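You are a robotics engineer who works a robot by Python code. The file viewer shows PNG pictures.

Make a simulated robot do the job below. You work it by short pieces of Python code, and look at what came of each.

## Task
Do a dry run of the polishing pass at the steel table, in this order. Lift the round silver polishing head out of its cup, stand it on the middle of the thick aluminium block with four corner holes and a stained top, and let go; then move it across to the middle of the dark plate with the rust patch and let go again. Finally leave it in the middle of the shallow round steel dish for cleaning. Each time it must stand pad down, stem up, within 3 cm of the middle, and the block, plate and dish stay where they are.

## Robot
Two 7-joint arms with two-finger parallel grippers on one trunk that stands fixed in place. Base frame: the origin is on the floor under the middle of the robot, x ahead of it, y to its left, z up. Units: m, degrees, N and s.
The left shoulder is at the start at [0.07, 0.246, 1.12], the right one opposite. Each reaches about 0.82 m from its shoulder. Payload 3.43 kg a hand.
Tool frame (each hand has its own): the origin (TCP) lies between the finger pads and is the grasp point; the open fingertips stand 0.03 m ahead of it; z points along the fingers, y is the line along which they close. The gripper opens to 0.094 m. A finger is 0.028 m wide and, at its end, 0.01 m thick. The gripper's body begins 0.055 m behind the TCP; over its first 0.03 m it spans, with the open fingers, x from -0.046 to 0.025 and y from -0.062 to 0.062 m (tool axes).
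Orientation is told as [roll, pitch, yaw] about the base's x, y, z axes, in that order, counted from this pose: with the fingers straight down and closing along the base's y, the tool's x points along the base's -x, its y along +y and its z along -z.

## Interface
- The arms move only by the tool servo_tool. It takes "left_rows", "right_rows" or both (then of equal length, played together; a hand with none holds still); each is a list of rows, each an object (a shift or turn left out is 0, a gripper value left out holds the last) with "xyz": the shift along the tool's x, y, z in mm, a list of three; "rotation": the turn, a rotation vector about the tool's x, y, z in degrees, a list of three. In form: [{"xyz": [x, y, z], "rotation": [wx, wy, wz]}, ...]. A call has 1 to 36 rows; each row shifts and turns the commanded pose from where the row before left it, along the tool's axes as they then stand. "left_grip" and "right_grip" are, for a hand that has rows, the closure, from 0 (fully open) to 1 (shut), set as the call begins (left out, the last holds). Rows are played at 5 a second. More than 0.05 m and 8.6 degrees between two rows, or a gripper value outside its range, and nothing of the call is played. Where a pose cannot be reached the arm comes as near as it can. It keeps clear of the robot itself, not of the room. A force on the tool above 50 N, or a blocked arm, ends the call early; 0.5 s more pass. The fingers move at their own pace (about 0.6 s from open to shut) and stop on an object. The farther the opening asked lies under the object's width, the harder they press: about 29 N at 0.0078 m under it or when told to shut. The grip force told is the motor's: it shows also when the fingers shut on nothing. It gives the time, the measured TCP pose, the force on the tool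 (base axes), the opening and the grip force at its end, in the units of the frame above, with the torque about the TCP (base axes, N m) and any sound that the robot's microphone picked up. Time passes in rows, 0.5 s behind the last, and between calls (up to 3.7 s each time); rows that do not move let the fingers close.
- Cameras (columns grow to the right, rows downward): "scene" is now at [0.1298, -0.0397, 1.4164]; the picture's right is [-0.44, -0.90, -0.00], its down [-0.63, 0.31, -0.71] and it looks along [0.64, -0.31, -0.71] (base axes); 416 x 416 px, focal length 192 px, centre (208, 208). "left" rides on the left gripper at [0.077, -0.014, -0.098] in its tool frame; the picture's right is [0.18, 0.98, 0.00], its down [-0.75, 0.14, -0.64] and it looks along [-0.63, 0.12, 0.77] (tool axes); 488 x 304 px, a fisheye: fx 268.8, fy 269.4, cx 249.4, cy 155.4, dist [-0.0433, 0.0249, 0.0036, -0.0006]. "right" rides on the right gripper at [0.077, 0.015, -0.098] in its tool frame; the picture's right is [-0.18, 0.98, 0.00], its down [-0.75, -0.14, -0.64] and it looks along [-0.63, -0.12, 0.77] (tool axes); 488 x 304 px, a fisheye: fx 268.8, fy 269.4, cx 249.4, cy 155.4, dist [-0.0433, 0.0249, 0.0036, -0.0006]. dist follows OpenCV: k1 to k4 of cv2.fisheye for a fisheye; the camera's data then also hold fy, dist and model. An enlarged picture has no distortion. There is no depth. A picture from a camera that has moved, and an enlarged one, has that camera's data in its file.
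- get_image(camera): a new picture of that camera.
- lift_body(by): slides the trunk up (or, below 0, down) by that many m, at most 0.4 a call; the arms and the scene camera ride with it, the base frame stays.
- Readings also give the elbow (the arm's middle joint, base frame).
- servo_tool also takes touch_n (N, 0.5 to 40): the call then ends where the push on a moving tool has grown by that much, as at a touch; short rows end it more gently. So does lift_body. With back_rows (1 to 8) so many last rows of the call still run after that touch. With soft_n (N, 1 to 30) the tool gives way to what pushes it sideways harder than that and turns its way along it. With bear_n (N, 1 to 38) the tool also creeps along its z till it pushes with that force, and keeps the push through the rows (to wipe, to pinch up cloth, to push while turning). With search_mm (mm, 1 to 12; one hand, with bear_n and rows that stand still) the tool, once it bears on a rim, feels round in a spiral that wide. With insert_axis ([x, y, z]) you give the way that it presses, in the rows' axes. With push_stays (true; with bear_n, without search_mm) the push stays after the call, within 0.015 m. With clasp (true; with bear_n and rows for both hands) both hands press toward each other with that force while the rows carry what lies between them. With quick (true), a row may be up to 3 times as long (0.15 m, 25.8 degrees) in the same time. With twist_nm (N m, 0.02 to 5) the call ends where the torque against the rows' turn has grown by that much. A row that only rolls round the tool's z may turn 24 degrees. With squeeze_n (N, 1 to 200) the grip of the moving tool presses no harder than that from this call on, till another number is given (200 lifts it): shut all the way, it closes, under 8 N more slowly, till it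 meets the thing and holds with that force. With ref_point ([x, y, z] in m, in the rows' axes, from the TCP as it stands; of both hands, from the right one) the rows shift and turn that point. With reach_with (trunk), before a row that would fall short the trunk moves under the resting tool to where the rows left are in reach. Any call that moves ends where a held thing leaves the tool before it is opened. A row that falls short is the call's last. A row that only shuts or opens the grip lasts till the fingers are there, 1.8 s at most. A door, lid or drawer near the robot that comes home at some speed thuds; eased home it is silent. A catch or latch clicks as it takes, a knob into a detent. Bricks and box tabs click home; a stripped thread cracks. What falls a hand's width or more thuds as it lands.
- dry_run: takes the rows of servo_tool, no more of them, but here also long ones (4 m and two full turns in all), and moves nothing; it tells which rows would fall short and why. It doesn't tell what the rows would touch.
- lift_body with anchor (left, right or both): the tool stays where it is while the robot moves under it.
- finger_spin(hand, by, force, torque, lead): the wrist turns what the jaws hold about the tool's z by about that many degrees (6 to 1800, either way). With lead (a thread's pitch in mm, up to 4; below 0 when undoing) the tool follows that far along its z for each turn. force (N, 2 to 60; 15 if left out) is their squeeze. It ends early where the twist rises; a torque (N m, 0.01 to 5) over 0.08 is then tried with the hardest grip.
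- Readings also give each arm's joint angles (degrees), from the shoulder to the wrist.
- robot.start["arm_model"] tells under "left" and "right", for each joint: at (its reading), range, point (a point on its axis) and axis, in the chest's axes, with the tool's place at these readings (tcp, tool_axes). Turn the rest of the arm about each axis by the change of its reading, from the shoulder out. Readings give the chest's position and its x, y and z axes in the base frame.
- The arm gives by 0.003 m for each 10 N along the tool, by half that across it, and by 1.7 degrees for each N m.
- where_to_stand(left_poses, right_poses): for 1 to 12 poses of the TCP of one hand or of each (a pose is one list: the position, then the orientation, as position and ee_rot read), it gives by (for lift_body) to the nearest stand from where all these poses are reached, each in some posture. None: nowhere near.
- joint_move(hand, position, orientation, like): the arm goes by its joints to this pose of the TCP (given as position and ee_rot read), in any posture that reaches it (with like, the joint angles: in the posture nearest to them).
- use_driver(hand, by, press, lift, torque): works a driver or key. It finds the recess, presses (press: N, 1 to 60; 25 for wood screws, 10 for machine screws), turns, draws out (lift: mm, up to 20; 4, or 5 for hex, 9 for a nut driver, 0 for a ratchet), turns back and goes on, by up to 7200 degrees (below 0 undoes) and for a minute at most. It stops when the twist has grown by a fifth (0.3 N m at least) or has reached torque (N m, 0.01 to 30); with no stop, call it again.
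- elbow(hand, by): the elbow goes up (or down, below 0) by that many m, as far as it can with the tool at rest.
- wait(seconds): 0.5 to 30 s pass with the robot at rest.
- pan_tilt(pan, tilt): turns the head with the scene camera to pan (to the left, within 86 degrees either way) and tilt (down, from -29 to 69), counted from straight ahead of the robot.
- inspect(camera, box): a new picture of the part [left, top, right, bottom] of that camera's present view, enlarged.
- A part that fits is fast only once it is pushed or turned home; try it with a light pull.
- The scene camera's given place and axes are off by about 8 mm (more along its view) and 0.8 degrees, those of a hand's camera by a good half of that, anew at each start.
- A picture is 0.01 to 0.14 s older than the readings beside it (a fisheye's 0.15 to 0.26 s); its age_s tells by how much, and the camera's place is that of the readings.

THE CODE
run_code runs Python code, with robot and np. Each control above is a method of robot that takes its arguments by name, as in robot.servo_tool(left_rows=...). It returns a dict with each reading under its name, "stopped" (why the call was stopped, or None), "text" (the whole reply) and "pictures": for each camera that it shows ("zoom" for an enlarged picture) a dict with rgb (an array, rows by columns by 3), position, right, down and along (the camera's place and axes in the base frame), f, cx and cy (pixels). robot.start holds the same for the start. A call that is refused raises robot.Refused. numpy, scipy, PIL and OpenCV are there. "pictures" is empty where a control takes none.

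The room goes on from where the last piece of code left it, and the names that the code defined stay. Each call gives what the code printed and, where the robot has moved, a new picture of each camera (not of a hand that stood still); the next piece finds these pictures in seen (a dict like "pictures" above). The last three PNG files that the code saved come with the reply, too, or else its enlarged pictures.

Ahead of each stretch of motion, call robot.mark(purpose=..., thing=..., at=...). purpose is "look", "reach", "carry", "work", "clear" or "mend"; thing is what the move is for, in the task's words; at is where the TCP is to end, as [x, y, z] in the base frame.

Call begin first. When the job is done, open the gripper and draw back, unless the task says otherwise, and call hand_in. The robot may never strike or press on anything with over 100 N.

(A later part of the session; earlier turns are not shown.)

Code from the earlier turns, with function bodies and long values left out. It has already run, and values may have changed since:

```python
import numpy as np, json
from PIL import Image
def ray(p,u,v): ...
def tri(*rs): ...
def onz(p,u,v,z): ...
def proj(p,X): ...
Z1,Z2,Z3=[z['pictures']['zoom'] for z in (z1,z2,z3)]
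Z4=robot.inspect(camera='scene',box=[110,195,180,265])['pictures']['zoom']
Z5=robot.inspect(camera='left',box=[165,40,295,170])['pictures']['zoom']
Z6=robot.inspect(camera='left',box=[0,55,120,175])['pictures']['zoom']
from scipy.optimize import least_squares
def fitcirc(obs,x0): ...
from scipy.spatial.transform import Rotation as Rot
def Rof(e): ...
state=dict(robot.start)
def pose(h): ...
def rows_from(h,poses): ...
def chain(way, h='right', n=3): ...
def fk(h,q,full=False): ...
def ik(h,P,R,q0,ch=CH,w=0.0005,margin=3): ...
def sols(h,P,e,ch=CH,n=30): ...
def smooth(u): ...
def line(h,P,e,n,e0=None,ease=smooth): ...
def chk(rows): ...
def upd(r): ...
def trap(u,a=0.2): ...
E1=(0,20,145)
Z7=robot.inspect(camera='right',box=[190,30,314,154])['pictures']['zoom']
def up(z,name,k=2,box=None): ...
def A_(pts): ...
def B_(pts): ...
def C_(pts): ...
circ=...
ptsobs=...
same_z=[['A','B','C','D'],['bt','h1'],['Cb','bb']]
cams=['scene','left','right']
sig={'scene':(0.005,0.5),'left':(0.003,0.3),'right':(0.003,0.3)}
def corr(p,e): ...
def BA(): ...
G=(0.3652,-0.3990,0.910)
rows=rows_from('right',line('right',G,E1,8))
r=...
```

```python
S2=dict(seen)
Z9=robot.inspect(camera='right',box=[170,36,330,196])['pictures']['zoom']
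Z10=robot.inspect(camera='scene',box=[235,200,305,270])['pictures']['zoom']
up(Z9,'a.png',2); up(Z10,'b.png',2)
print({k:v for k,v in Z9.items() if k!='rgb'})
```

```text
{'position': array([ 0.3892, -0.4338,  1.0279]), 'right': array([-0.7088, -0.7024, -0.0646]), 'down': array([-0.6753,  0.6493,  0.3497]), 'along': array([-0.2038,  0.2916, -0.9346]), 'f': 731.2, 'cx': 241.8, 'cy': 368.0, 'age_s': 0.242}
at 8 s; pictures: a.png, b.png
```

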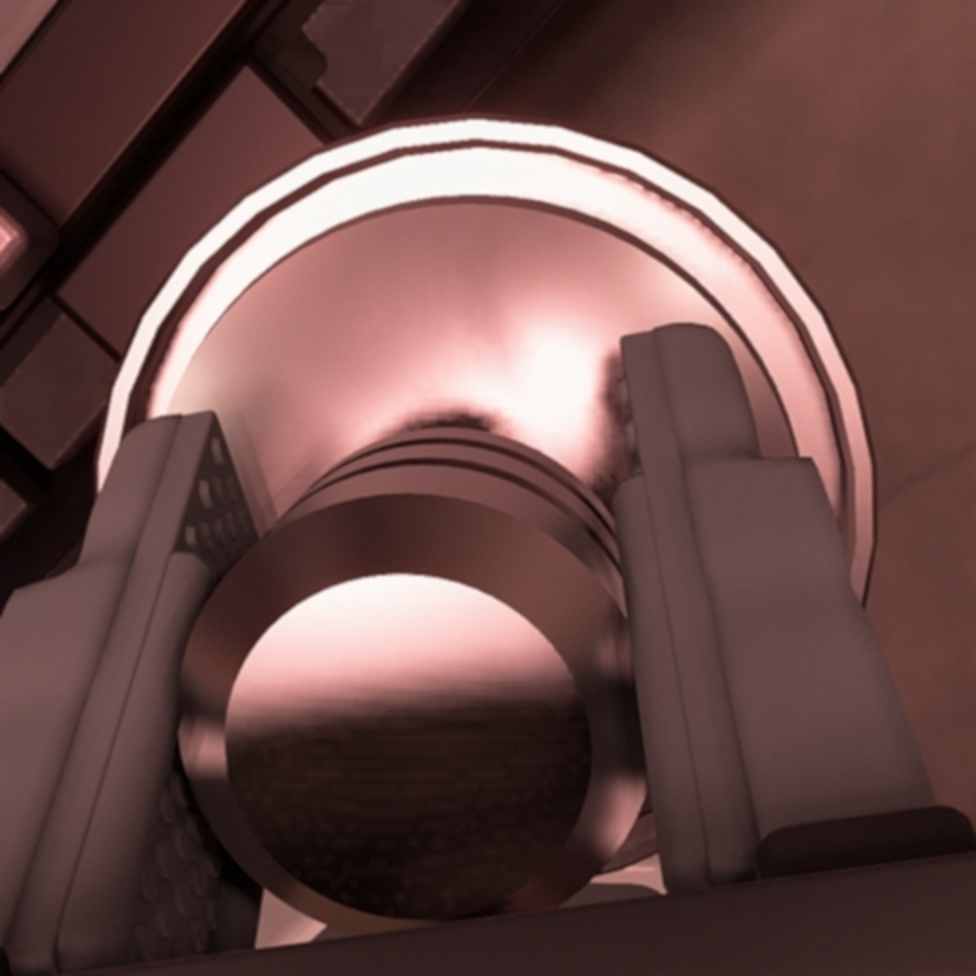

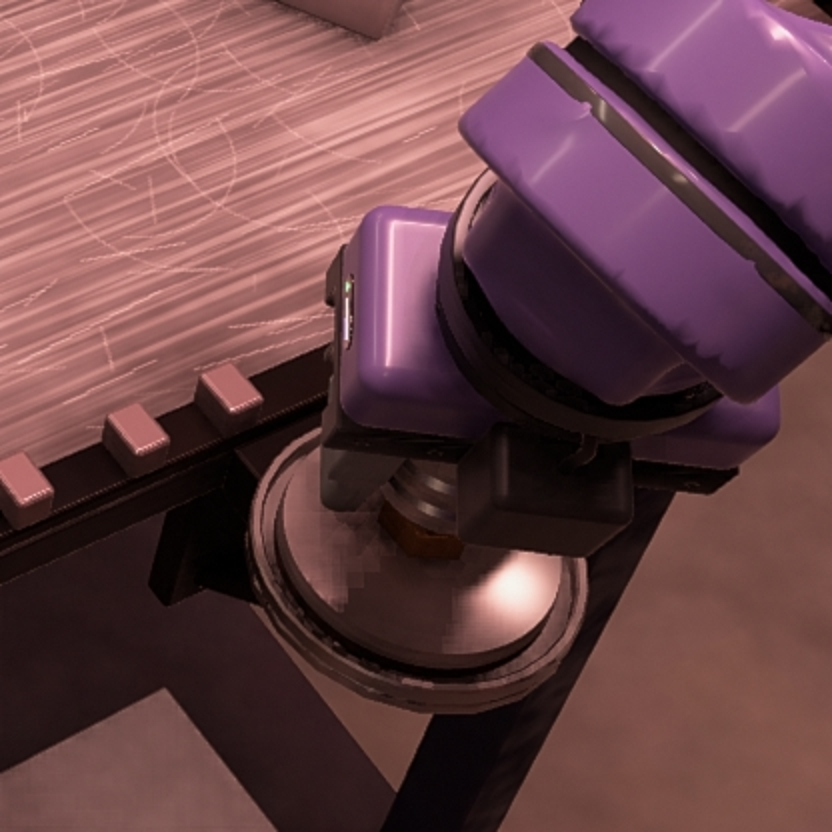

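```python
circ['ktop'][1].append(('right',Z9,B_([(226,740),(400,573),(592,750),(410,917)])))
circ['ksh'][1].append(('right',Z9,B_([(410,493),(178,720),(270,535),(560,545)])))
circ['disc'][1].append(('right',Z9,B_([(470,208),(165,415),(300,250),(700,300)])))
circ['cup'][1].append(('right',Z9,B_([(475,118),(100,480),(877,500),(230,215),(760,240)])))
E,C,P=BA()
Z2c=corr(Z2,E['scene'])
H=np.array([onz(Z2c,u,v,P['bt'][2]) for u,v in [(244,218),(309,243),(358,170),(298,150)]]);print(H,H.mean(0))
def curve(h,ctrl,e,n,ease=smooth,e0=None):
    # Bezier path through control points, walked by arc length
    p0=np.array(state[h+'_position']); c=[p0]+[np.array(x,float) for x in ctrl]
    from math import comb
    t=np.linspace(0,1,400);k=len(c)-1
    B=sum(comb(k,i)*np.outer(t**i*(1-t)**(k-i),c[i]) for i in range(k+1))
    s=np.r_[0,np.cumsum(np.linalg.norm(np.diff(B,axis=0),axis=1))];s/=s[-1]
    e0=np.array(state[h+'_ee_rot'] if e0 is None else e0,float); e=np.array(e,float)
    e0[2]+=360*np.round((e[2]-e0[2])/360)
    out=[]
    for i in range(1,n+1):
        u=ease(i/n); out.append((np.array([np.interp(u,s,B[:,j]) for j in range(3)]),Rof(e0+(e-e0)*u)))
    return out
p0=np.array(state['right_position']); T=np.array([H.mean(0)[0]-0.003,H.mean(0)[1]+0.003,0.99])
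EB=(-0.3,19.8,150)
path=curve('right',[p0+[0,0,.07],p0+[0,0,.11],p0+[0.02,-.01,.12],T+[-.08,.05,.02],T],EB,18)
for p,_ in path: print(p)
rows=rows_from('right',path);print(chk(rows)); d=robot.dry_run(right_rows=rows); print(d['text'])
```

```text
rms 0.43621542688030485
scene [ 0.0017  0.0039 -0.0009 -0.3382  0.1559  0.0963] +- [0.0035 0.0031 0.0032 0.2582 0.2818 0.2518]
left [ 0.0005 -0.0025  0.0005  0.1404  0.0046  0.1723] +- [0.0024 0.0023 0.0029 0.2561 0.2519 0.2304]
right [ 0.0045  0.0004 -0.0023 -0.1004  0.0317  0.0116] +- [0.0009 0.0016 0.0023 0.2063 0.2112 0.2782]
ktop [ 0.3665 -0.4001  0.9263  0.0141] +- [0.0007 0.0004 0.0031 0.0003]
ksh [ 0.3666 -0.4001  0.9215  0.019 ] +- [0.0007 0.0004 0.0032 0.0003]
disc [ 0.3662 -0.4002  0.861   0.0392] +- [0.0007 0.0004 0.0035 0.0004]
cup [ 0.3663 -0.4     0.8545  0.0475] +- [0.0007 0.0004 0.0036 0.0004]
drim [ 0.6063 -0.0347  0.886   0.0739] +- [0.0057 0.0025 0.0063 0.0011]
dfloor [ 0.6062 -0.0348  0.8552  0.0627] +- [0.0057 0.0025 0.0069 0.0011]
A [ 0.8062 -0.384   0.8614] +- [0.0098 0.0054 0.007 ]
B [ 0.6717 -0.462   0.8614] +- [0.0075 0.0063 0.007 ]
C [ 0.6137 -0.3607  0.8614] +- [0.0064 0.0049 0.007 ]
D [ 0.7475 -0.2844  0.8614] +- [0.0087 0.004  0.007 ]
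Cb [ 0.6167 -0.3639  0.8412] +- [0.0065 0.005  0.0074]
bt [ 0.6359 -0.474   0.8806] +- [0.0069 0.0064 0.0067]
bb [ 0.6433 -0.4835  0.8412] +- [0.0071 0.0067 0.0074]
h1 [ 0.632  -0.4936  0.8806] +- [0.0068 0.0067 0.0067]
[[ 0.6319 -0.4948  0.8806]
 [ 0.5633 -0.5341  0.8806]
 [ 0.6466 -0.6771  0.8806]
 [ 0.7152 -0.6377  0.8806]] [ 0.6392 -0.5859  0.8806]
[ 0.3656 -0.3992  0.914 ]
[ 0.3656 -0.3992  0.9243]
[ 0.3658 -0.3993  0.9404]
[ 0.367  -0.4     0.9615]
[ 0.3729 -0.4038  0.9857]
[ 0.3904 -0.4155  1.0043]
[ 0.4152 -0.4325  1.0122]
[ 0.4421 -0.451   1.0146]
[ 0.4698 -0.4702  1.0142]
[ 0.4974 -0.4893  1.0123]
[ 0.5243 -0.5079  1.0095]
[ 0.5498 -0.5254  1.0061]
[ 0.5733 -0.5414  1.0025]
[ 0.5941 -0.5554  0.9989]
[ 0.6114 -0.567   0.9956]
[ 0.6247 -0.5756  0.9927]
[ 0.6332 -0.5811  0.9907]
[ 0.6362 -0.5829  0.99  ]
(np.float64(33.64515493153701), np.float64(0.43155006858712064))
every row is in reach
at 8 s; pictures: scene
```

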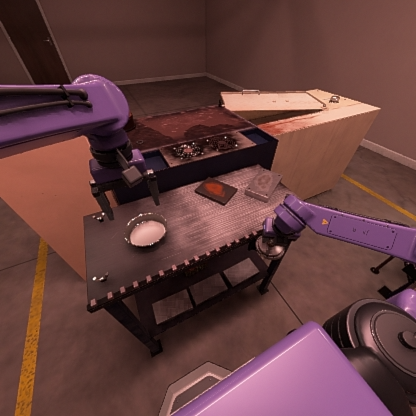

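```python
robot.mark(purpose='carry',thing='polishing head to the aluminium block',at=[float(x) for x in T])
r=upd(robot.servo_tool(right_rows=rows))
```

```text
t: 11.5
left_position: [0.4869, -0.0256, 1.1284]
left_ee_rot: [0.0, -0.2, 0.1]
left_force: [0.1, 0.7, 0.1]
left_torque: [0.03, -0.04, 0.0]
left_finger_gap: 0.0941
left_grip_force: 0.0
left_joint angles: [152.1, -10.6, 35.9, 72.7, 19.9, -94.3, 66.4]
left_elbow: [0.2243, 0.1773, 1.3546]
right_position: [0.5381, -0.5158, 1.0129]
right_ee_rot: [0.1, 19.8, 148.8]
right_force: [-0.2, 0.0, 0.1]
right_torque: [0.01, -0.02, 0.01]
right_finger_gap: 0.0004
right_grip_force: 23.1
right_joint angles: [95.5, 78.4, 95.6, 90.8, 44.7, 104.7, 9.9]
right_elbow: [0.1578, -0.526, 1.1286]
right joints allow a turn about the tool's z of: [160.0, -180.0]
trunk travel left (down, up): [-0.696, 0.144]
chest position: [-0.0013, 0.0008, 1.1141]
chest axes: [[1.0, 0.0, 0.0019], [0.0001, 1.0, -0.0003], [-0.0019, 0.0003, 1.0]]
head pan, tilt: [-26.3, 44.8]
heard: thud
stopped in row 14 (right hand): the held thing left the tool; the commanded pose is now the measured one
at 12 s; pictures: scene, right
```

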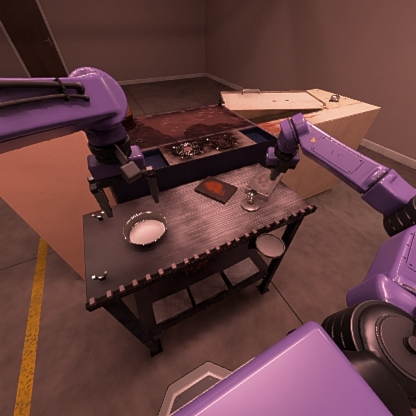

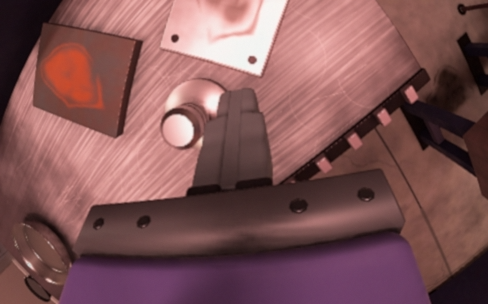

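```python
S3=dict(seen)
Z11=robot.inspect(camera='right',box=[130,40,260,170])['pictures']['zoom']
Z12=robot.inspect(camera='scene',box=[218,160,288,230])['pictures']['zoom']
Z13=robot.inspect(camera='right',box=[20,0,320,200])['pictures']['zoom']
up(Z11,'a.png',2); up(Z12,'b.png',2); up(Z13,'c.png',2)
print(Z13['rgb'].shape)
```

```text
(488, 488, 3)
at 12 s; pictures: a.png, b.png, c.png
```

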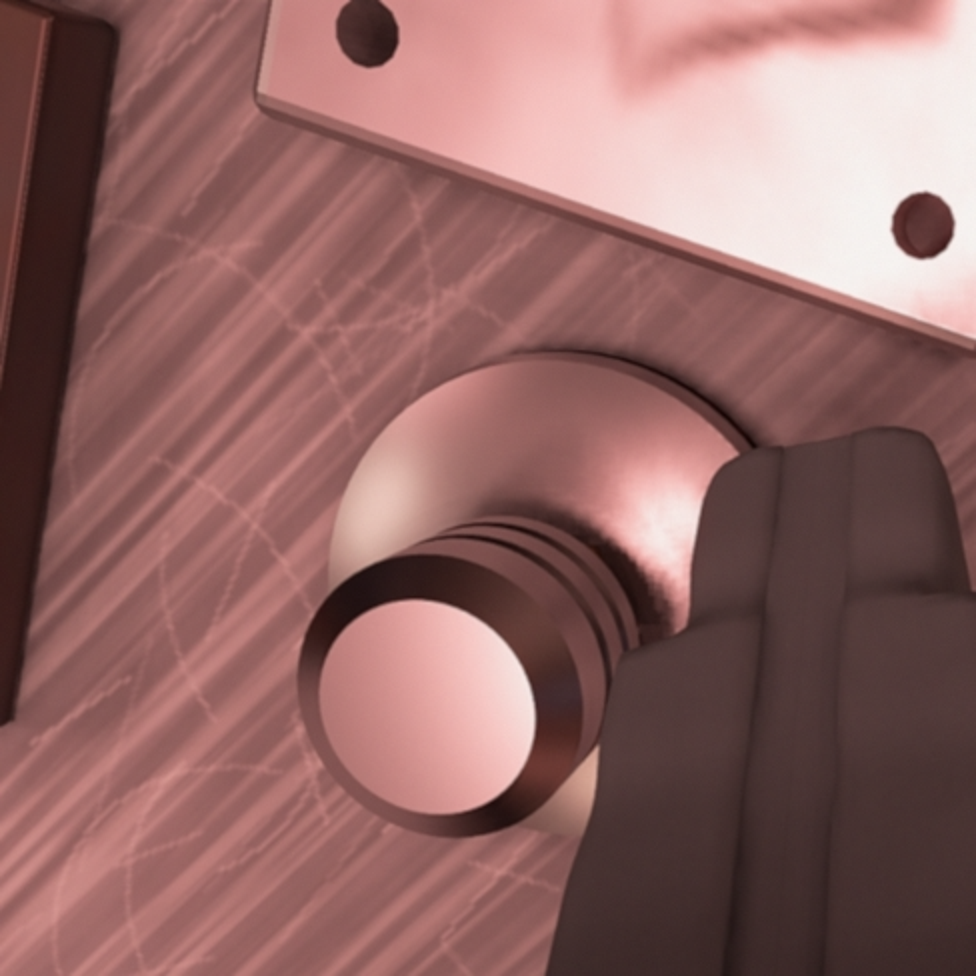

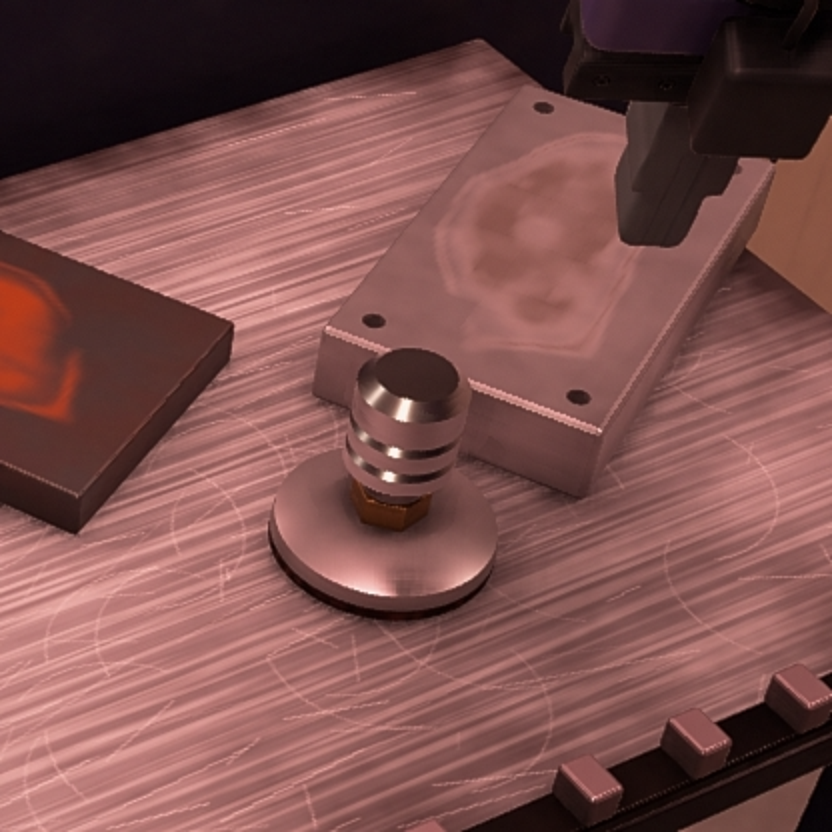

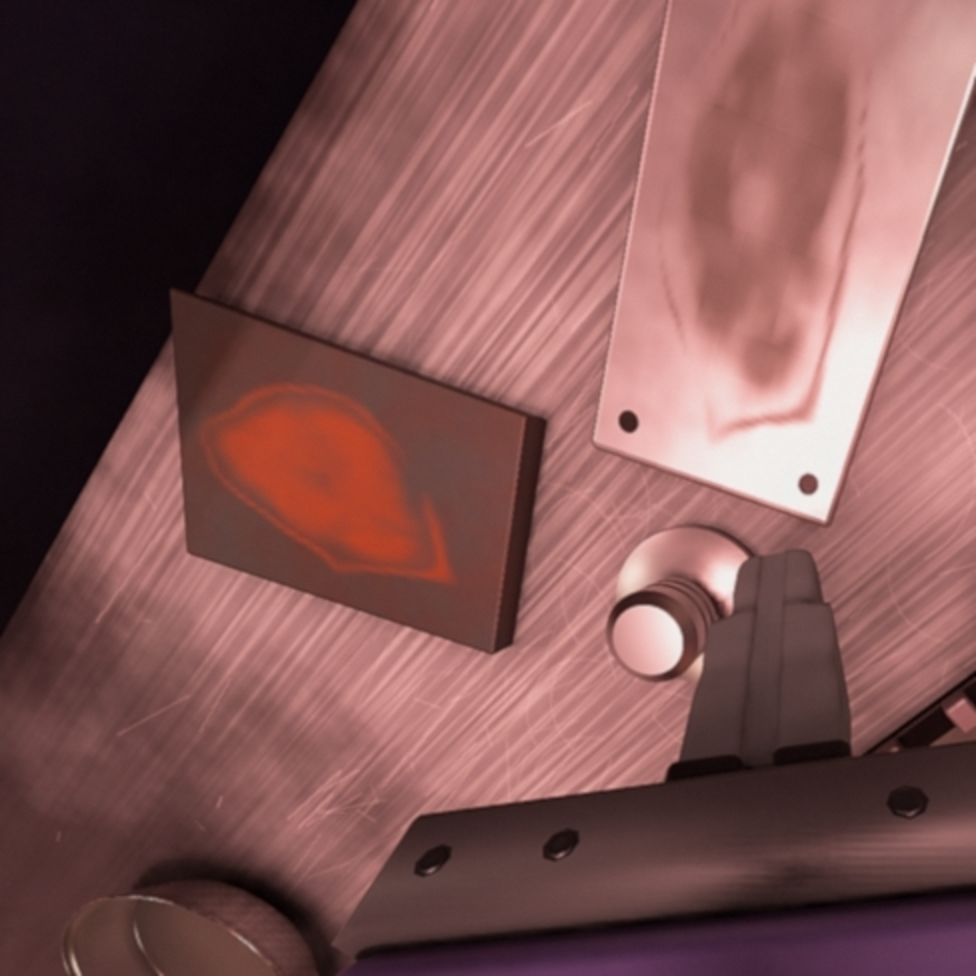

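```python
circ['ktop2']=([.56,-.46,.92,.014],[('right',Z11,B_([(319,695),(420,598),(536,718),(440,814)])),('scene',Z12,B_([(374,372),(412,349),(459,378),(420,399)]))])
circ['ksh2']=([.56,-.46,.915,.019],[('right',Z11,B_([(298,680),(430,553),(582,715),(450,837)]))])
circ['disc2']=([.56,-.46,.86,.039],[('right',Z11,B_([(330,560),(400,412),(560,358),(720,425)])),('scene',Z12,B_([(272,515),(310,572),(400,598),(470,578),(497,535),(300,465)]))])
def o13(u,v): return ('right',Z13,B_([(u,v)])[0])
def o12(u,v): return ('scene',Z12,B_([(u,v)])[0])
def o11(u,v): return ('right',Z11,B_([(u,v)])[0])
ptsobs['A'].append(o13(170,289)); ptsobs['B']+= [o13(528,414),o12(233,323)]; ptsobs['C']+=[o13(495,653),o12(79,495)]; ptsobs['D'].append(o13(188,552))
ptsobs['Cb']+=[o13(513,646),o12(78,533)]
ptsobs['h1']+=[o11(367,33),o12(373,321)]
ptsobs['h2']=[('scene',Z2,(309,243)),o11(923,225),o12(578,397)]
same_z[1].append('h2')
import inspect as _i
def BA():
    cn=list(circ);pn=list(ptsobs)
    x0=np.r_[np.zeros(18),np.concatenate([circ[c][0] for c in cn]),np.concatenate([tri(*[ray(p,*uv) for _,p,uv in ptsobs[k]])[0] for k in pn])]
    def unp(x):
        E={c:x[6*i:6*i+6] for i,c in enumerate(cams)}
        C={c:x[18+4*i:22+4*i] for i,c in enumerate(cn)}
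        o=18+4*len(cn)
        P={c:x[o+3*i:o+3*i+3] for i,c in enumerate(pn)}
        return E,C,P
    def res(x):
        E,C,P=unp(x); r=[]
        for c in cams: r+=list(E[c][:3]/sig[c][0])+list(E[c][3:]/sig[c][1])
        for c in cn:
            for cam,p,pts in circ[c][1]:
                q=corr(p,E[cam])
                for u,v in pts:
                    X=onz(q,u,v,C[c][2]); r.append((np.linalg.norm(X[:2]-C[c][:2])-C[c][3])/0.001)
        for k in pn:
            for cam,p,uv in ptsobs[k]:
                r+=list((proj(corr(p,E[cam]),P[k])-uv)/1.5)
        for g in same_z:
            for k in g[1:]: r.append((P[k][2]-P[g[0]][2])/0.0005)
        for a,b in [('ktop','ksh'),('ktop','disc'),('drim','dfloor'),('ktop2','ksh2'),('ktop2','disc2')]: r+=list((C[a][:2]-C[b][:2])/0.0005)
        for a in ('ktop','ksh','disc'): r.append((C[a][3]-C[a+'2'][3])/0.0001)
        for a in ('ksh','disc'): r.append(((C[a][2]-C['ktop'][2])-(C[a+'2'][2]-C['ktop2'][2]))/0.0002)
        return np.array(r)
    o=least_squares(res,x0,x_scale='jac'); sd=np.sqrt(np.diag(np.linalg.inv(o.jac.T@o.jac)))
    print('rms',np.sqrt(np.mean(o.fun**2)),'max',np.abs(o.fun).max())
    out=unp(o.x); so=unp(sd)
    for D,S in zip(out,so):
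        for k in D: print(k,D[k],'+-',S[k])
    return out
E,C,P=BA()
Z2c=corr(Z2,E['scene']); Z12c=corr(Z12,E['scene'])
H=np.array([onz(Z2c,u,v,P['bt'][2]) for u,v in [(244,218),(309,243),(358,170),(298,150)]]);print(H,H.mean(0))
print(np.array([onz(Z12c,u,v,P['bt'][2]) for u,v in B_([(373,321),(578,397),(543,107)])]))
print('plate',np.mean([P[k] for k in 'ABCD'],0))
```

```text
rms 0.5009512174170552 max 1.6072511061778372
scene [-0.0017  0.0045  0.0002 -0.1547  0.5647  0.3352] +- [0.0029 0.0028 0.0024 0.2218 0.1998 0.1738]
left [-0.002  -0.0021  0.0002  0.0601 -0.0484  0.1936] +- [0.0019 0.0021 0.0022 0.2223 0.213  0.1886]
right [ 0.0048  0.0008 -0.0021 -0.0333 -0.0955  0.1976] +- [0.0008 0.0015 0.0021 0.1973 0.1777 0.2274]
ktop [ 0.3663 -0.4002  0.9275  0.014 ] +- [0.0006 0.0004 0.0029 0.0002]
ksh [ 0.3663 -0.4002  0.9226  0.0189] +- [0.0007 0.0004 0.0029 0.0003]
disc [ 0.3661 -0.4003  0.8613  0.0389] +- [0.0007 0.0004 0.0031 0.0003]
cup [ 0.3661 -0.4001  0.8558  0.0473] +- [0.0007 0.0004 0.0033 0.0004]
drim [ 0.6059 -0.0374  0.8893  0.0735] +- [0.0036 0.0018 0.0045 0.0008]
dfloor [ 0.6058 -0.0376  0.8589  0.0622] +- [0.0036 0.0018 0.005  0.0008]
ktop2 [ 0.5644 -0.4589  0.9206  0.014 ] +- [0.0008 0.0006 0.0025 0.0002]
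ksh2 [ 0.5645 -0.4588  0.9156  0.0189] +- [0.0009 0.0007 0.0026 0.0003]
disc2 [ 0.5641 -0.4589  0.8544  0.0389] +- [0.0009 0.0006 0.0028 0.0003]
A [ 0.8089 -0.3884  0.8612] +- [0.0022 0.0013 0.0028]
B [ 0.6734 -0.4666  0.8611] +- [0.0014 0.0011 0.0028]
C [ 0.6155 -0.3648  0.8612] +- [0.0014 0.0011 0.0028]
D [ 0.7502 -0.2881  0.8613] +- [0.0021 0.0014 0.0028]
Cb [ 0.6156 -0.365   0.8438] +- [0.0015 0.0012 0.0029]
bt [ 0.6399 -0.4826  0.8766] +- [0.0017 0.0015 0.0028]
bb [ 0.6428 -0.4846  0.8438] +- [0.0018 0.002  0.003 ]
h1 [ 0.6358 -0.5021  0.8766] +- [0.001  0.0006 0.0028]
h2 [ 0.5677 -0.5424  0.8764] +- [0.0008 0.0005 0.0028]
[[ 0.6362 -0.5023  0.8766]
 [ 0.5666 -0.5415  0.8766]
 [ 0.6502 -0.6874  0.8766]
 [ 0.7199 -0.648   0.8766]] [ 0.6432 -0.5948  0.8766]
[[ 0.6359 -0.5013  0.8766]
 [ 0.5673 -0.5413  0.8766]
 [ 0.7202 -0.6474  0.8766]]
plate [ 0.712  -0.377   0.8612]
at 12 s; pictures: none, as the robot has not moved
```

```python
# height of the disc's dome at the hex foot
K2=C['ktop2'][:3]
o,d=ray(Z12c,*B_([(403,530)])[0]); ts=np.linspace(.7,1,3000); X=o+np.outer(ts,d); rr=np.linalg.norm(X[:,:2]-K2[:2],axis=1)
for rad in (.015,.017,.019): print(rad,X[np.argmax(rr<rad)])
o,d=ray(Z12c,*B_([(403,497)])[0]); X=o+np.outer(ts,d); rr=np.linalg.norm(X[:,:2]-K2[:2],axis=1); print('knob foot',X[np.argmax(rr<.0189)])
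E2=(0,20,145); fw=np.array([np.cos(np.radians(-35)),np.sin(np.radians(-35)),0])
G2=np.r_[K2[:2],0.9005]-0.001*fw
path=curve('right',[G2+[-.008,.002,.105],G2+[-.004,.003,.075],G2],E2,12)
for p,_ in path: print(p)
rows=rows_from('right',path);print(chk(rows)); print(robot.dry_run(right_rows=rows)['text'])
```

```text
0.015 [ 0.55   -0.4548  0.8631]
0.017 [ 0.5484 -0.4533  0.8651]
0.019 [ 0.5468 -0.4517  0.8671]
knob foot [ 0.548  -0.4495  0.8825]
[ 0.5389 -0.513   1.0125]
[ 0.5412 -0.5053  1.0112]
[ 0.5447 -0.494   1.0084]
[ 0.5491 -0.4806  1.0023]
[ 0.5537 -0.4684  0.9909]
[ 0.5573 -0.4611  0.9745]
[ 0.5596 -0.4581  0.9564]
[ 0.5612 -0.4574  0.9391]
[ 0.5622 -0.4575  0.9237]
[ 0.563  -0.4579  0.9115]
[ 0.5634 -0.4582  0.9034]
[ 0.5636 -0.4583  0.9005]
(np.float64(18.439361426239213), np.float64(0.46719141202887315))
every row is in reach
at 12 s; pictures: scene
```

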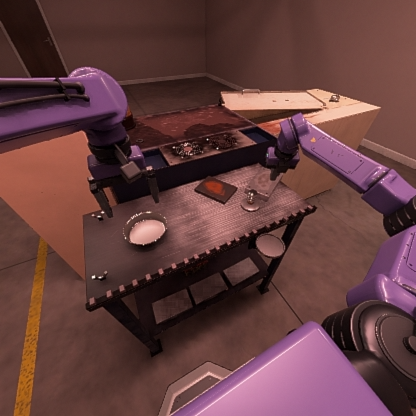

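```python
robot.mark(purpose='mend',thing='polishing head (regrip after it slipped)',at=[float(x) for x in G2])
r=upd(robot.servo_tool(right_rows=rows,right_grip=0.2))
if not r['stopped'] and np.linalg.norm(r['right_force'])<3:
    r=upd(robot.servo_tool(right_rows=[{}],right_grip=1.0))
    Z14=robot.inspect(camera='right',box=[170,36,330,196])['pictures']['zoom']
    Z15=robot.inspect(camera='scene',box=[218,160,288,230])['pictures']['zoom']
```

```text
t: 14.3
left_position: [0.4895, -0.0263, 1.1267]
left_ee_rot: [0.0, -0.1, 0.1]
left_force: [-1.0, -0.4, 1.3]
left_torque: [-0.02, 0.0, 0.01]
left_finger_gap: 0.0941
left_grip_force: 0.1
left_joint angles: [152.1, -10.6, 35.9, 72.7, 19.9, -94.2, 66.4]
left_elbow: [0.2243, 0.1773, 1.3546]
right_position: [0.5635, -0.4555, 0.8995]
right_ee_rot: [0.3, 19.9, 145.1]
right_force: [-0.1, -0.3, 0.0]
right_torque: [-0.01, 0.02, 0.0]
right_finger_gap: 0.0755
right_grip_force: 0.0
right_joint angles: [84.8, 71.5, 90.3, 92.9, 44.5, 89.4, 33.2]
right_elbow: [0.1894, -0.5119, 1.1036]
right joints allow a turn about the tool's z of: [140.0, -210.0]
trunk travel left (down, up): [-0.696, 0.144]
chest position: [-0.0001, 0.0001, 1.1145]
chest axes: [[1.0, 0.0, -0.0002], [0.0, 1.0, 0.0002], [0.0002, -0.0002, 1.0]]
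head pan, tilt: [-26.3, 44.8]
t: 15.9
left_position: [0.4899, -0.0266, 1.1265]
left_ee_rot: [0.0, -0.1, 0.1]
left_force: [-0.3, 0.8, -0.4]
left_mean force: [-0.1, 0.04, -0.18]
left_torque: [0.02, -0.04, -0.01]
left_finger_gap: 0.0941
left_grip_force: 0.1
left_joint angles: [152.1, -10.6, 35.9, 72.7, 19.9, -94.2, 66.4]
left_elbow: [0.2243, 0.1773, 1.3546]
right_position: [0.5627, -0.4568, 0.8974]
right_ee_rot: [0.1, 19.9, 144.9]
right_force: [0.0, 0.0, -1.4]
right_mean force: [-0.31, -0.02, 0.09]
right_torque: [0.04, 0.01, -0.01]
right_finger_gap: 0.0419
right_grip_force: 29.6
right_joint angles: [84.8, 71.7, 90.3, 92.9, 44.8, 89.2, 33.1]
right_elbow: [0.1889, -0.5124, 1.1002]
right joints allow a turn about the tool's z of: [140.0, -210.0]
trunk travel left (down, up): [-0.696, 0.144]
chest position: [0.0004, -0.0003, 1.1145]
chest axes: [[1.0, 0.0001, -0.0006], [-0.0001, 1.0, 0.0006], [0.0006, -0.0006, 1.0]]
head pan, tilt: [-26.3, 44.8]
at 16 s; pictures: scene, right, 049_zoom.png, 050_zoom.png
```

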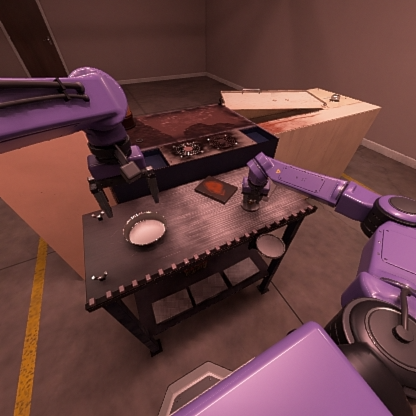

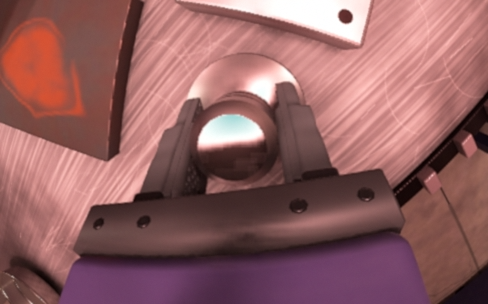

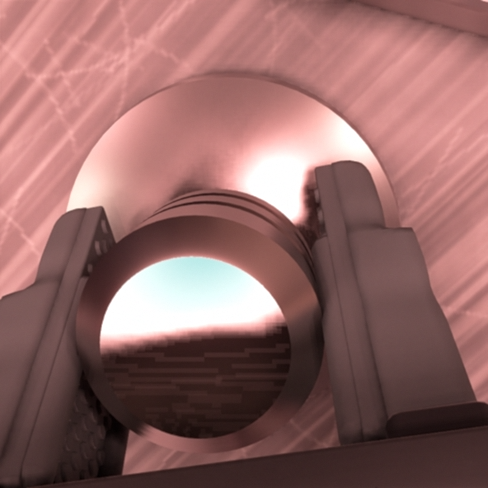

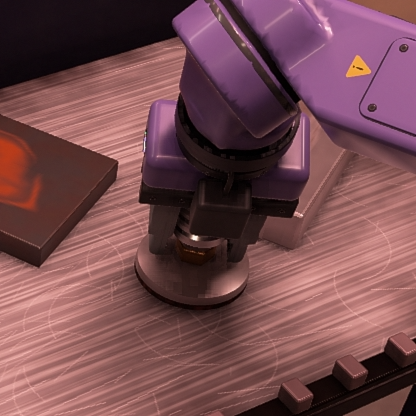

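```python
p0=np.array(state['right_position']); zt=p0[2]
robot.mark(purpose='mend',thing='polishing head (lift and check the hold)',at=[float(x) for x in p0+[0,0,.012]])
r=upd(robot.servo_tool(right_rows=rows_from('right',line('right',p0+[0,0,.012],state['right_ee_rot'],4))+[{},{},{}]))
Z16=robot.inspect(camera='right',box=[170,36,330,196])['pictures']['zoom']
Z17=robot.inspect(camera='scene',box=[218,160,288,230])['pictures']['zoom']
```

```text
t: 17.4
left_position: [0.49, -0.0267, 1.1264]
left_ee_rot: [0.0, -0.1, 0.1]
left_force: [0.1, 0.3, -0.3]
left_mean force: [-0.23, -0.05, 0.14]
left_torque: [-0.03, -0.02, 0.02]
left_finger_gap: 0.0941
left_grip_force: 0.0
left_joint angles: [152.1, -10.6, 35.9, 72.7, 19.9, -94.2, 66.4]
left_elbow: [0.2243, 0.1773, 1.3546]
right_position: [0.563, -0.4571, 0.9109]
right_ee_rot: [0.1, 19.9, 144.9]
right_force: [0.9, -0.3, -4.7]
right_mean force: [-0.21, -0.1, -3.93]
right_torque: [0.02, 0.03, 0.0]
right_finger_gap: 0.0417
right_grip_force: 29.0
right_joint angles: [86.3, 71.9, 90.4, 93.1, 44.7, 91.1, 31.7]
right_elbow: [0.1874, -0.5094, 1.1077]
right joints allow a turn about the tool's z of: [140.0, -210.0]
trunk travel left (down, up): [-0.696, 0.144]
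chest position: [0.0004, -0.0004, 1.1145]
chest axes: [[1.0, 0.0, -0.0007], [0.0, 1.0, 0.0006], [0.0007, -0.0006, 1.0]]
head pan, tilt: [-26.3, 44.8]
at 17 s; pictures: scene, right, 053_zoom.png, 054_zoom.png
```

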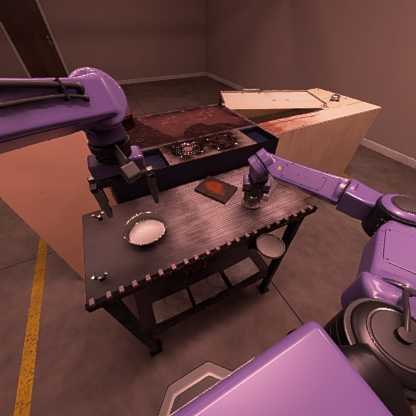

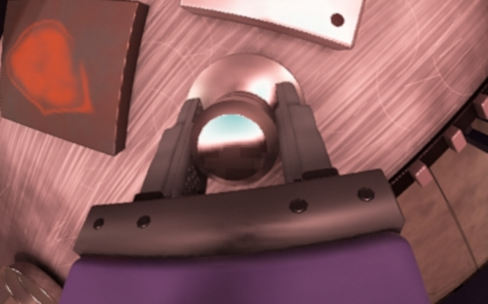

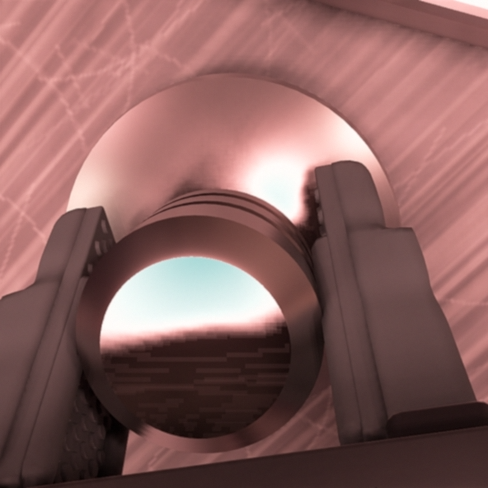

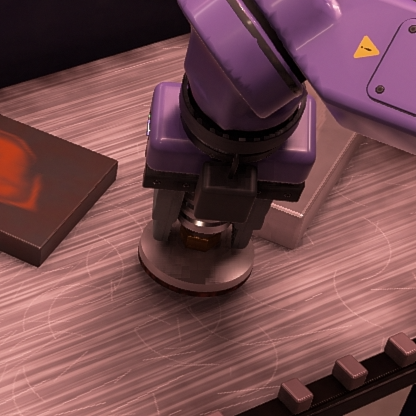

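```python
p0=np.array(state['right_position'])
T=np.array([0.641,-0.593,0.944]); EB=(0.1,19.9,148)
path=curve('right',[p0+[0,0,.045],p0+[0,0,.055],p0+[0.005,-.008,.055],T+[-.012,.02,.012],T],EB,16)
for p,_ in path: print(p)
rows=rows_from('right',path);print(chk(rows)); d=robot.dry_run(right_rows=rows); print(d['text'])
if 'short' not in d['text']:
    robot.mark(purpose='carry',thing='polishing head to the aluminium block',at=[float(x) for x in T])
    r=upd(robot.servo_tool(right_rows=rows))
    Z18=robot.inspect(camera='right',box=[170,36,330,196])['pictures']['zoom']
    Z19=robot.inspect(camera='scene',box=[228,150,298,220])['pictures']['zoom']
```

```text
[ 0.563  -0.4571  0.9131]
[ 0.563  -0.4571  0.9194]
[ 0.5631 -0.4572  0.9291]
[ 0.5635 -0.458   0.9417]
[ 0.5668 -0.4636  0.9548]
[ 0.5746 -0.4772  0.9599]
[ 0.5834 -0.4927  0.9606]
[ 0.5926 -0.5087  0.9597]
[ 0.6017 -0.5246  0.9582]
[ 0.6105 -0.54    0.9562]
[ 0.6187 -0.5544  0.954 ]
[ 0.626  -0.5672  0.9516]
[ 0.6322 -0.5779  0.9492]
[ 0.637  -0.5861  0.9469]
[ 0.64   -0.5913  0.9449]
[ 0.641 -0.593  0.944]
(np.float64(18.42728321809083), np.float64(0.2891113281250107))
every row is in reach
t: 21.1
left_position: [0.4898, -0.028, 1.1256]
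left_ee_rot: [0.0, -0.1, 0.1]
left_force: [-0.2, -0.1, 0.2]
left_torque: [-0.03, 0.0, -0.02]
left_finger_gap: 0.0941
left_grip_force: 0.0
left_joint angles: [152.1, -10.6, 35.9, 72.7, 19.9, -94.2, 66.4]
left_elbow: [0.2243, 0.1773, 1.3546]
right_position: [0.6427, -0.5932, 0.9427]
right_ee_rot: [0.1, 19.8, 148.2]
right_force: [0.7, 0.6, -4.2]
right_torque: [0.0, 0.04, -0.01]
right_finger_gap: 0.0417
right_grip_force: 29.0
right_joint angles: [90.3, 54.1, 91.2, 42.7, 56.6, 86.2, -3.4]
right_elbow: [0.2608, -0.4609, 1.1186]
right joints allow a turn about the tool's z of: [180.0, -170.0]
trunk travel left (down, up): [-0.696, 0.144]
chest position: [0.0004, -0.0007, 1.1158]
chest axes: [[1.0, 0.0, -0.0008], [0.0, 1.0, 0.0007], [0.0008, -0.0007, 1.0]]
head pan, tilt: [-26.3, 44.8]
at 21 s; pictures: scene, right, 058_zoom.png, 059_zoom.png
```

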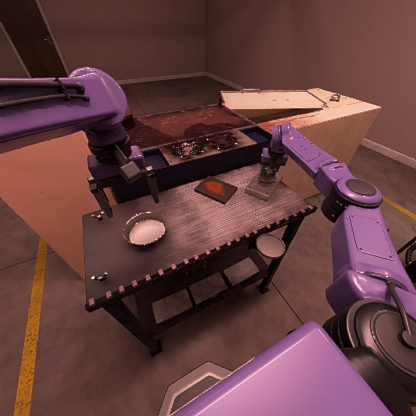

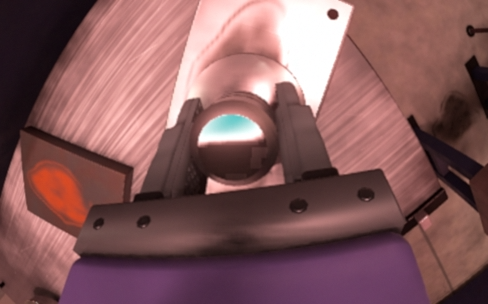

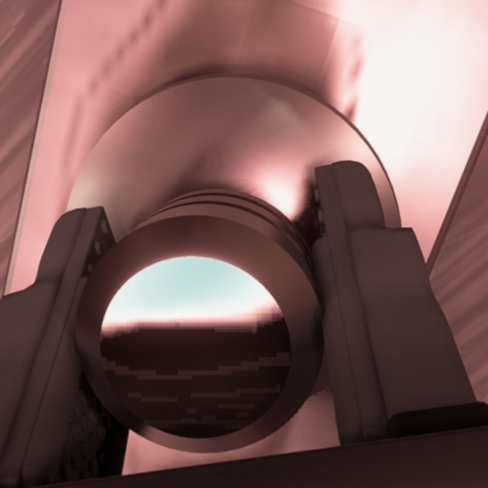

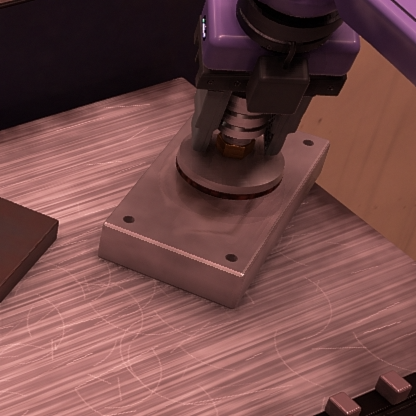

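```python
print(onz(corr(seen['right'],E['right']),332.5,14,0.8766))
p0=np.array(state['right_position'])
T=np.array([0.6415,-0.593,0.924])
rows=rows_from('right',line('right',T,(0.1,19.9,148),8,ease=lambda u:u))
robot.mark(purpose='carry',thing='polishing head onto the aluminium block',at=[0.6415,-0.593,0.930])
r=upd(robot.servo_tool(right_rows=rows,touch_n=3))
```

```text
[ 0.6593 -0.688   0.8766]
t: 23.0
left_position: [0.4897, -0.028, 1.1257]
left_ee_rot: [0.0, -0.1, 0.1]
left_force: [0.5, 0.0, 0.4]
left_torque: [-0.02, -0.02, 0.0]
left_finger_gap: 0.0941
left_grip_force: 0.0
left_joint angles: [152.1, -10.6, 35.9, 72.7, 19.9, -94.2, 66.4]
left_elbow: [0.2243, 0.1773, 1.3546]
right_position: [0.6406, -0.5942, 0.9311]
right_ee_rot: [0.1, 19.8, 148.2]
right_force: [0.4, -0.6, -3.7]
right_torque: [0.02, -0.02, -0.03]
right_finger_gap: 0.0417
right_grip_force: 29.1
right_joint angles: [88.9, 54.1, 91.4, 42.5, 57.4, 84.7, -2.9]
right_elbow: [0.2635, -0.4624, 1.1128]
right joints allow a turn about the tool's z of: [180.0, -170.0]
trunk travel left (down, up): [-0.696, 0.144]
chest position: [0.0003, -0.0007, 1.1158]
chest axes: [[1.0, 0.0, -0.0007], [0.0, 1.0, 0.0007], [0.0007, -0.0007, 1.0]]
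head pan, tilt: [-26.3, 44.8]
stopped in row 7 (right hand): the force on the tool changed by as much as was asked; the commanded pose now lies on the row's line, as far along as the tool got
at 23 s; pictures: scene, right
```

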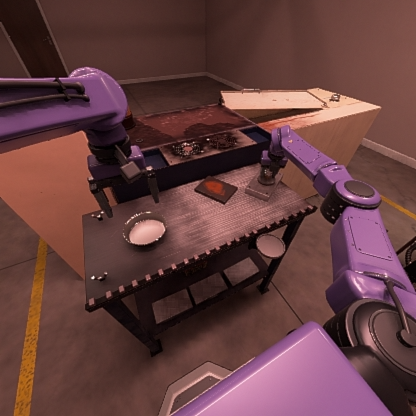

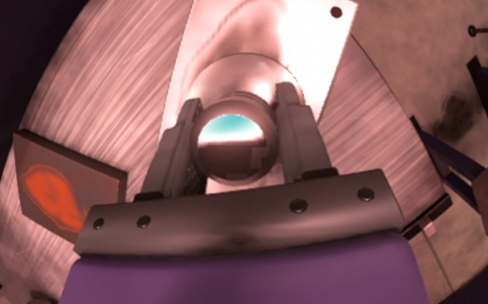

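```python
print(onz(corr(seen['right'],E['right']),336,12,0.8766))
def down(mm,n=1):
    _,R=pose('right'); return [{'xyz':[float(x) for x in R.T@np.array([0,0,-mm/n])]} for i in range(n)]
r=upd(robot.servo_tool(right_rows=down(1.3)+[{},{}]))
if r['right_mean force'][2]>-2:
    robot.mark(purpose='clear',thing='polishing head (let go on the block)',at=list(r['right_position']))
    r=upd(robot.servo_tool(right_rows=[{}]*6,right_grip=0.0))
Z20=robot.inspect(camera='right',box=[140,0,370,230])['pictures']['zoom']
Z21=robot.inspect(camera='scene',box=[228,150,298,220])['pictures']['zoom']
up(Z20,'a.png',2);up(Z21,'b.png',2)
```

```text
[ 0.6583 -0.6897  0.8766]
t: 23.6
left_position: [0.4895, -0.0278, 1.1258]
left_ee_rot: [0.0, -0.1, 0.1]
left_force: [-0.5, -0.1, -0.8]
left_mean force: [-0.24, -0.11, -0.39]
left_torque: [0.0, -0.02, 0.02]
left_finger_gap: 0.0941
left_grip_force: 0.0
left_joint angles: [152.1, -10.6, 35.9, 72.7, 19.9, -94.2, 66.4]
left_elbow: [0.2243, 0.1773, 1.3546]
right_position: [0.6403, -0.5942, 0.931]
right_ee_rot: [0.0, 19.9, 148.1]
right_force: [-0.5, 0.1, -1.4]
right_mean force: [0.65, -0.04, -2.61]
right_torque: [0.09, -0.01, -0.04]
right_finger_gap: 0.0417
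right_grip_force: 28.9
right_joint angles: [88.8, 54.2, 91.5, 42.6, 57.5, 84.5, -2.8]
right_elbow: [0.2608, -0.4644, 1.1133]
right joints allow a turn about the tool's z of: [180.0, -170.0]
trunk travel left (down, up): [-0.696, 0.144]
chest position: [0.0001, -0.0005, 1.1159]
chest axes: [[1.0, 0.0, -0.0005], [0.0, 1.0, 0.0005], [0.0005, -0.0005, 1.0]]
head pan, tilt: [-26.3, 44.8]
at 24 s; pictures: scene, a.png, b.png
```

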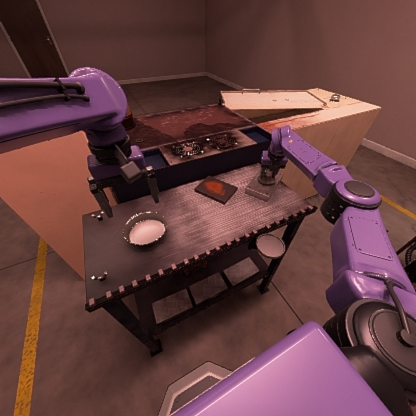

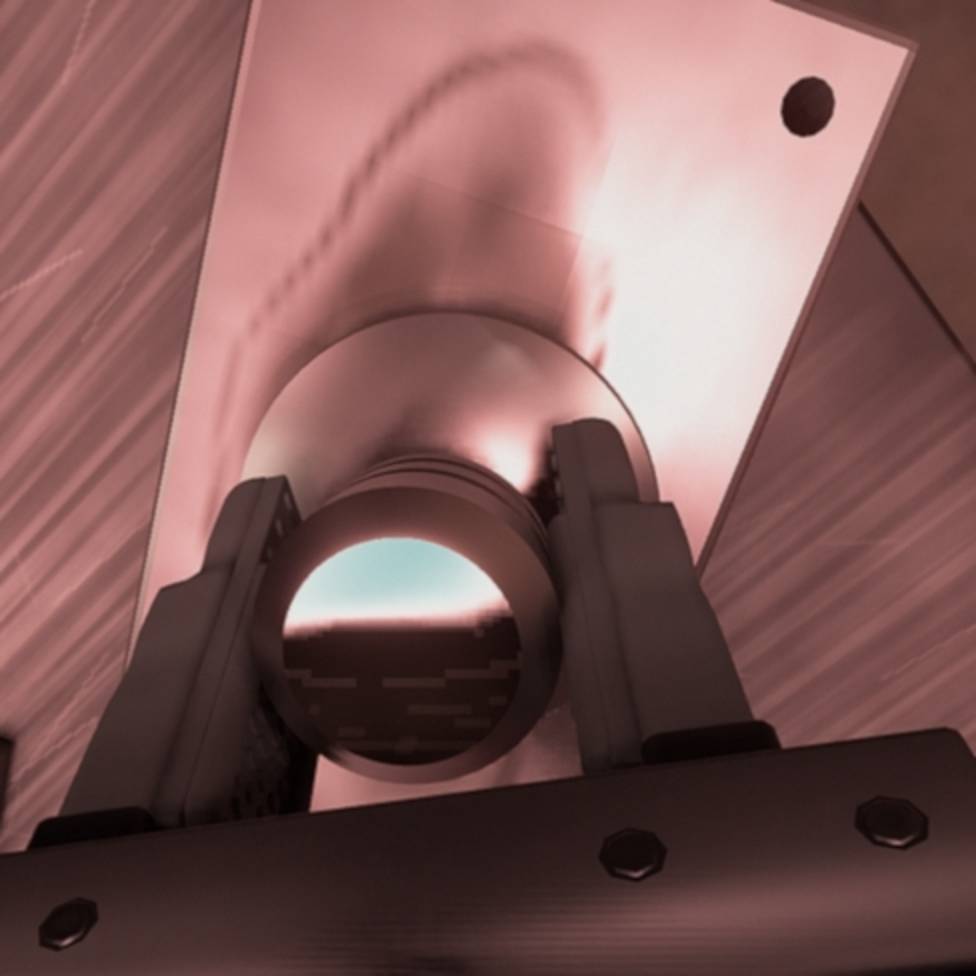

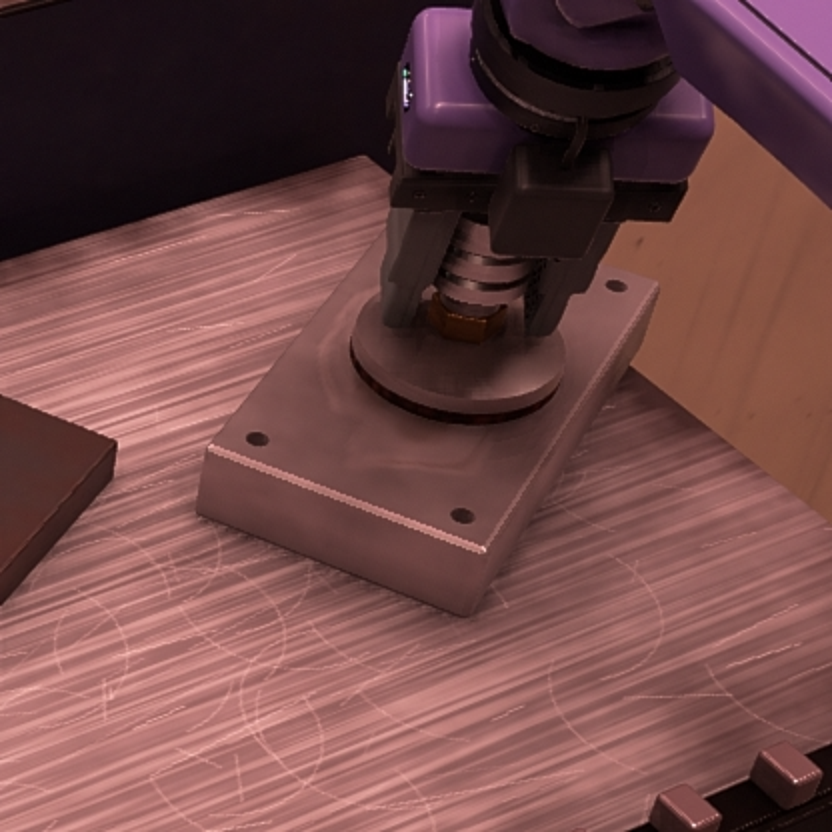

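```python
robot.mark(purpose='clear',thing='polishing head (let go on the block)',at=list(state['right_position']))
r=upd(robot.servo_tool(right_rows=[{}]*7,right_grip=0.0))
Z20=robot.inspect(camera='right',box=[140,0,370,230])['pictures']['zoom']
Z21=robot.inspect(camera='scene',box=[228,150,298,220])['pictures']['zoom']
up(Z20,'a.png',2);up(Z21,'b.png',2)
```

```text
t: 26.0
left_position: [0.489, -0.0263, 1.1265]
left_ee_rot: [0.0, -0.1, 0.1]
left_force: [-0.5, 0.1, -0.8]
left_mean force: [0.02, 0.0, -0.25]
left_torque: [0.01, -0.04, -0.01]
left_finger_gap: 0.0941
left_grip_force: 0.1
left_joint angles: [152.1, -10.6, 35.9, 72.7, 19.9, -94.2, 66.4]
left_elbow: [0.2243, 0.1773, 1.3546]
right_position: [0.6412, -0.5965, 0.931]
right_ee_rot: [-0.1, 19.9, 147.9]
right_force: [-0.3, -0.1, 0.0]
right_mean force: [-0.05, 0.0, -0.16]
right_torque: [-0.02, 0.03, 0.0]
right_finger_gap: 0.0937
right_grip_force: 0.1
right_joint angles: [88.7, 54.1, 91.5, 42.4, 57.7, 84.4, -2.9]
right_elbow: [0.2635, -0.4619, 1.1125]
right joints allow a turn about the tool's z of: [180.0, -170.0]
trunk travel left (down, up): [-0.696, 0.144]
chest position: [-0.0002, -0.0006, 1.1153]
chest axes: [[1.0, 0.0, -0.0002], [0.0, 1.0, 0.0003], [0.0002, -0.0003, 1.0]]
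head pan, tilt: [-26.3, 44.8]
at 26 s; pictures: scene, right, a.png, b.png
```

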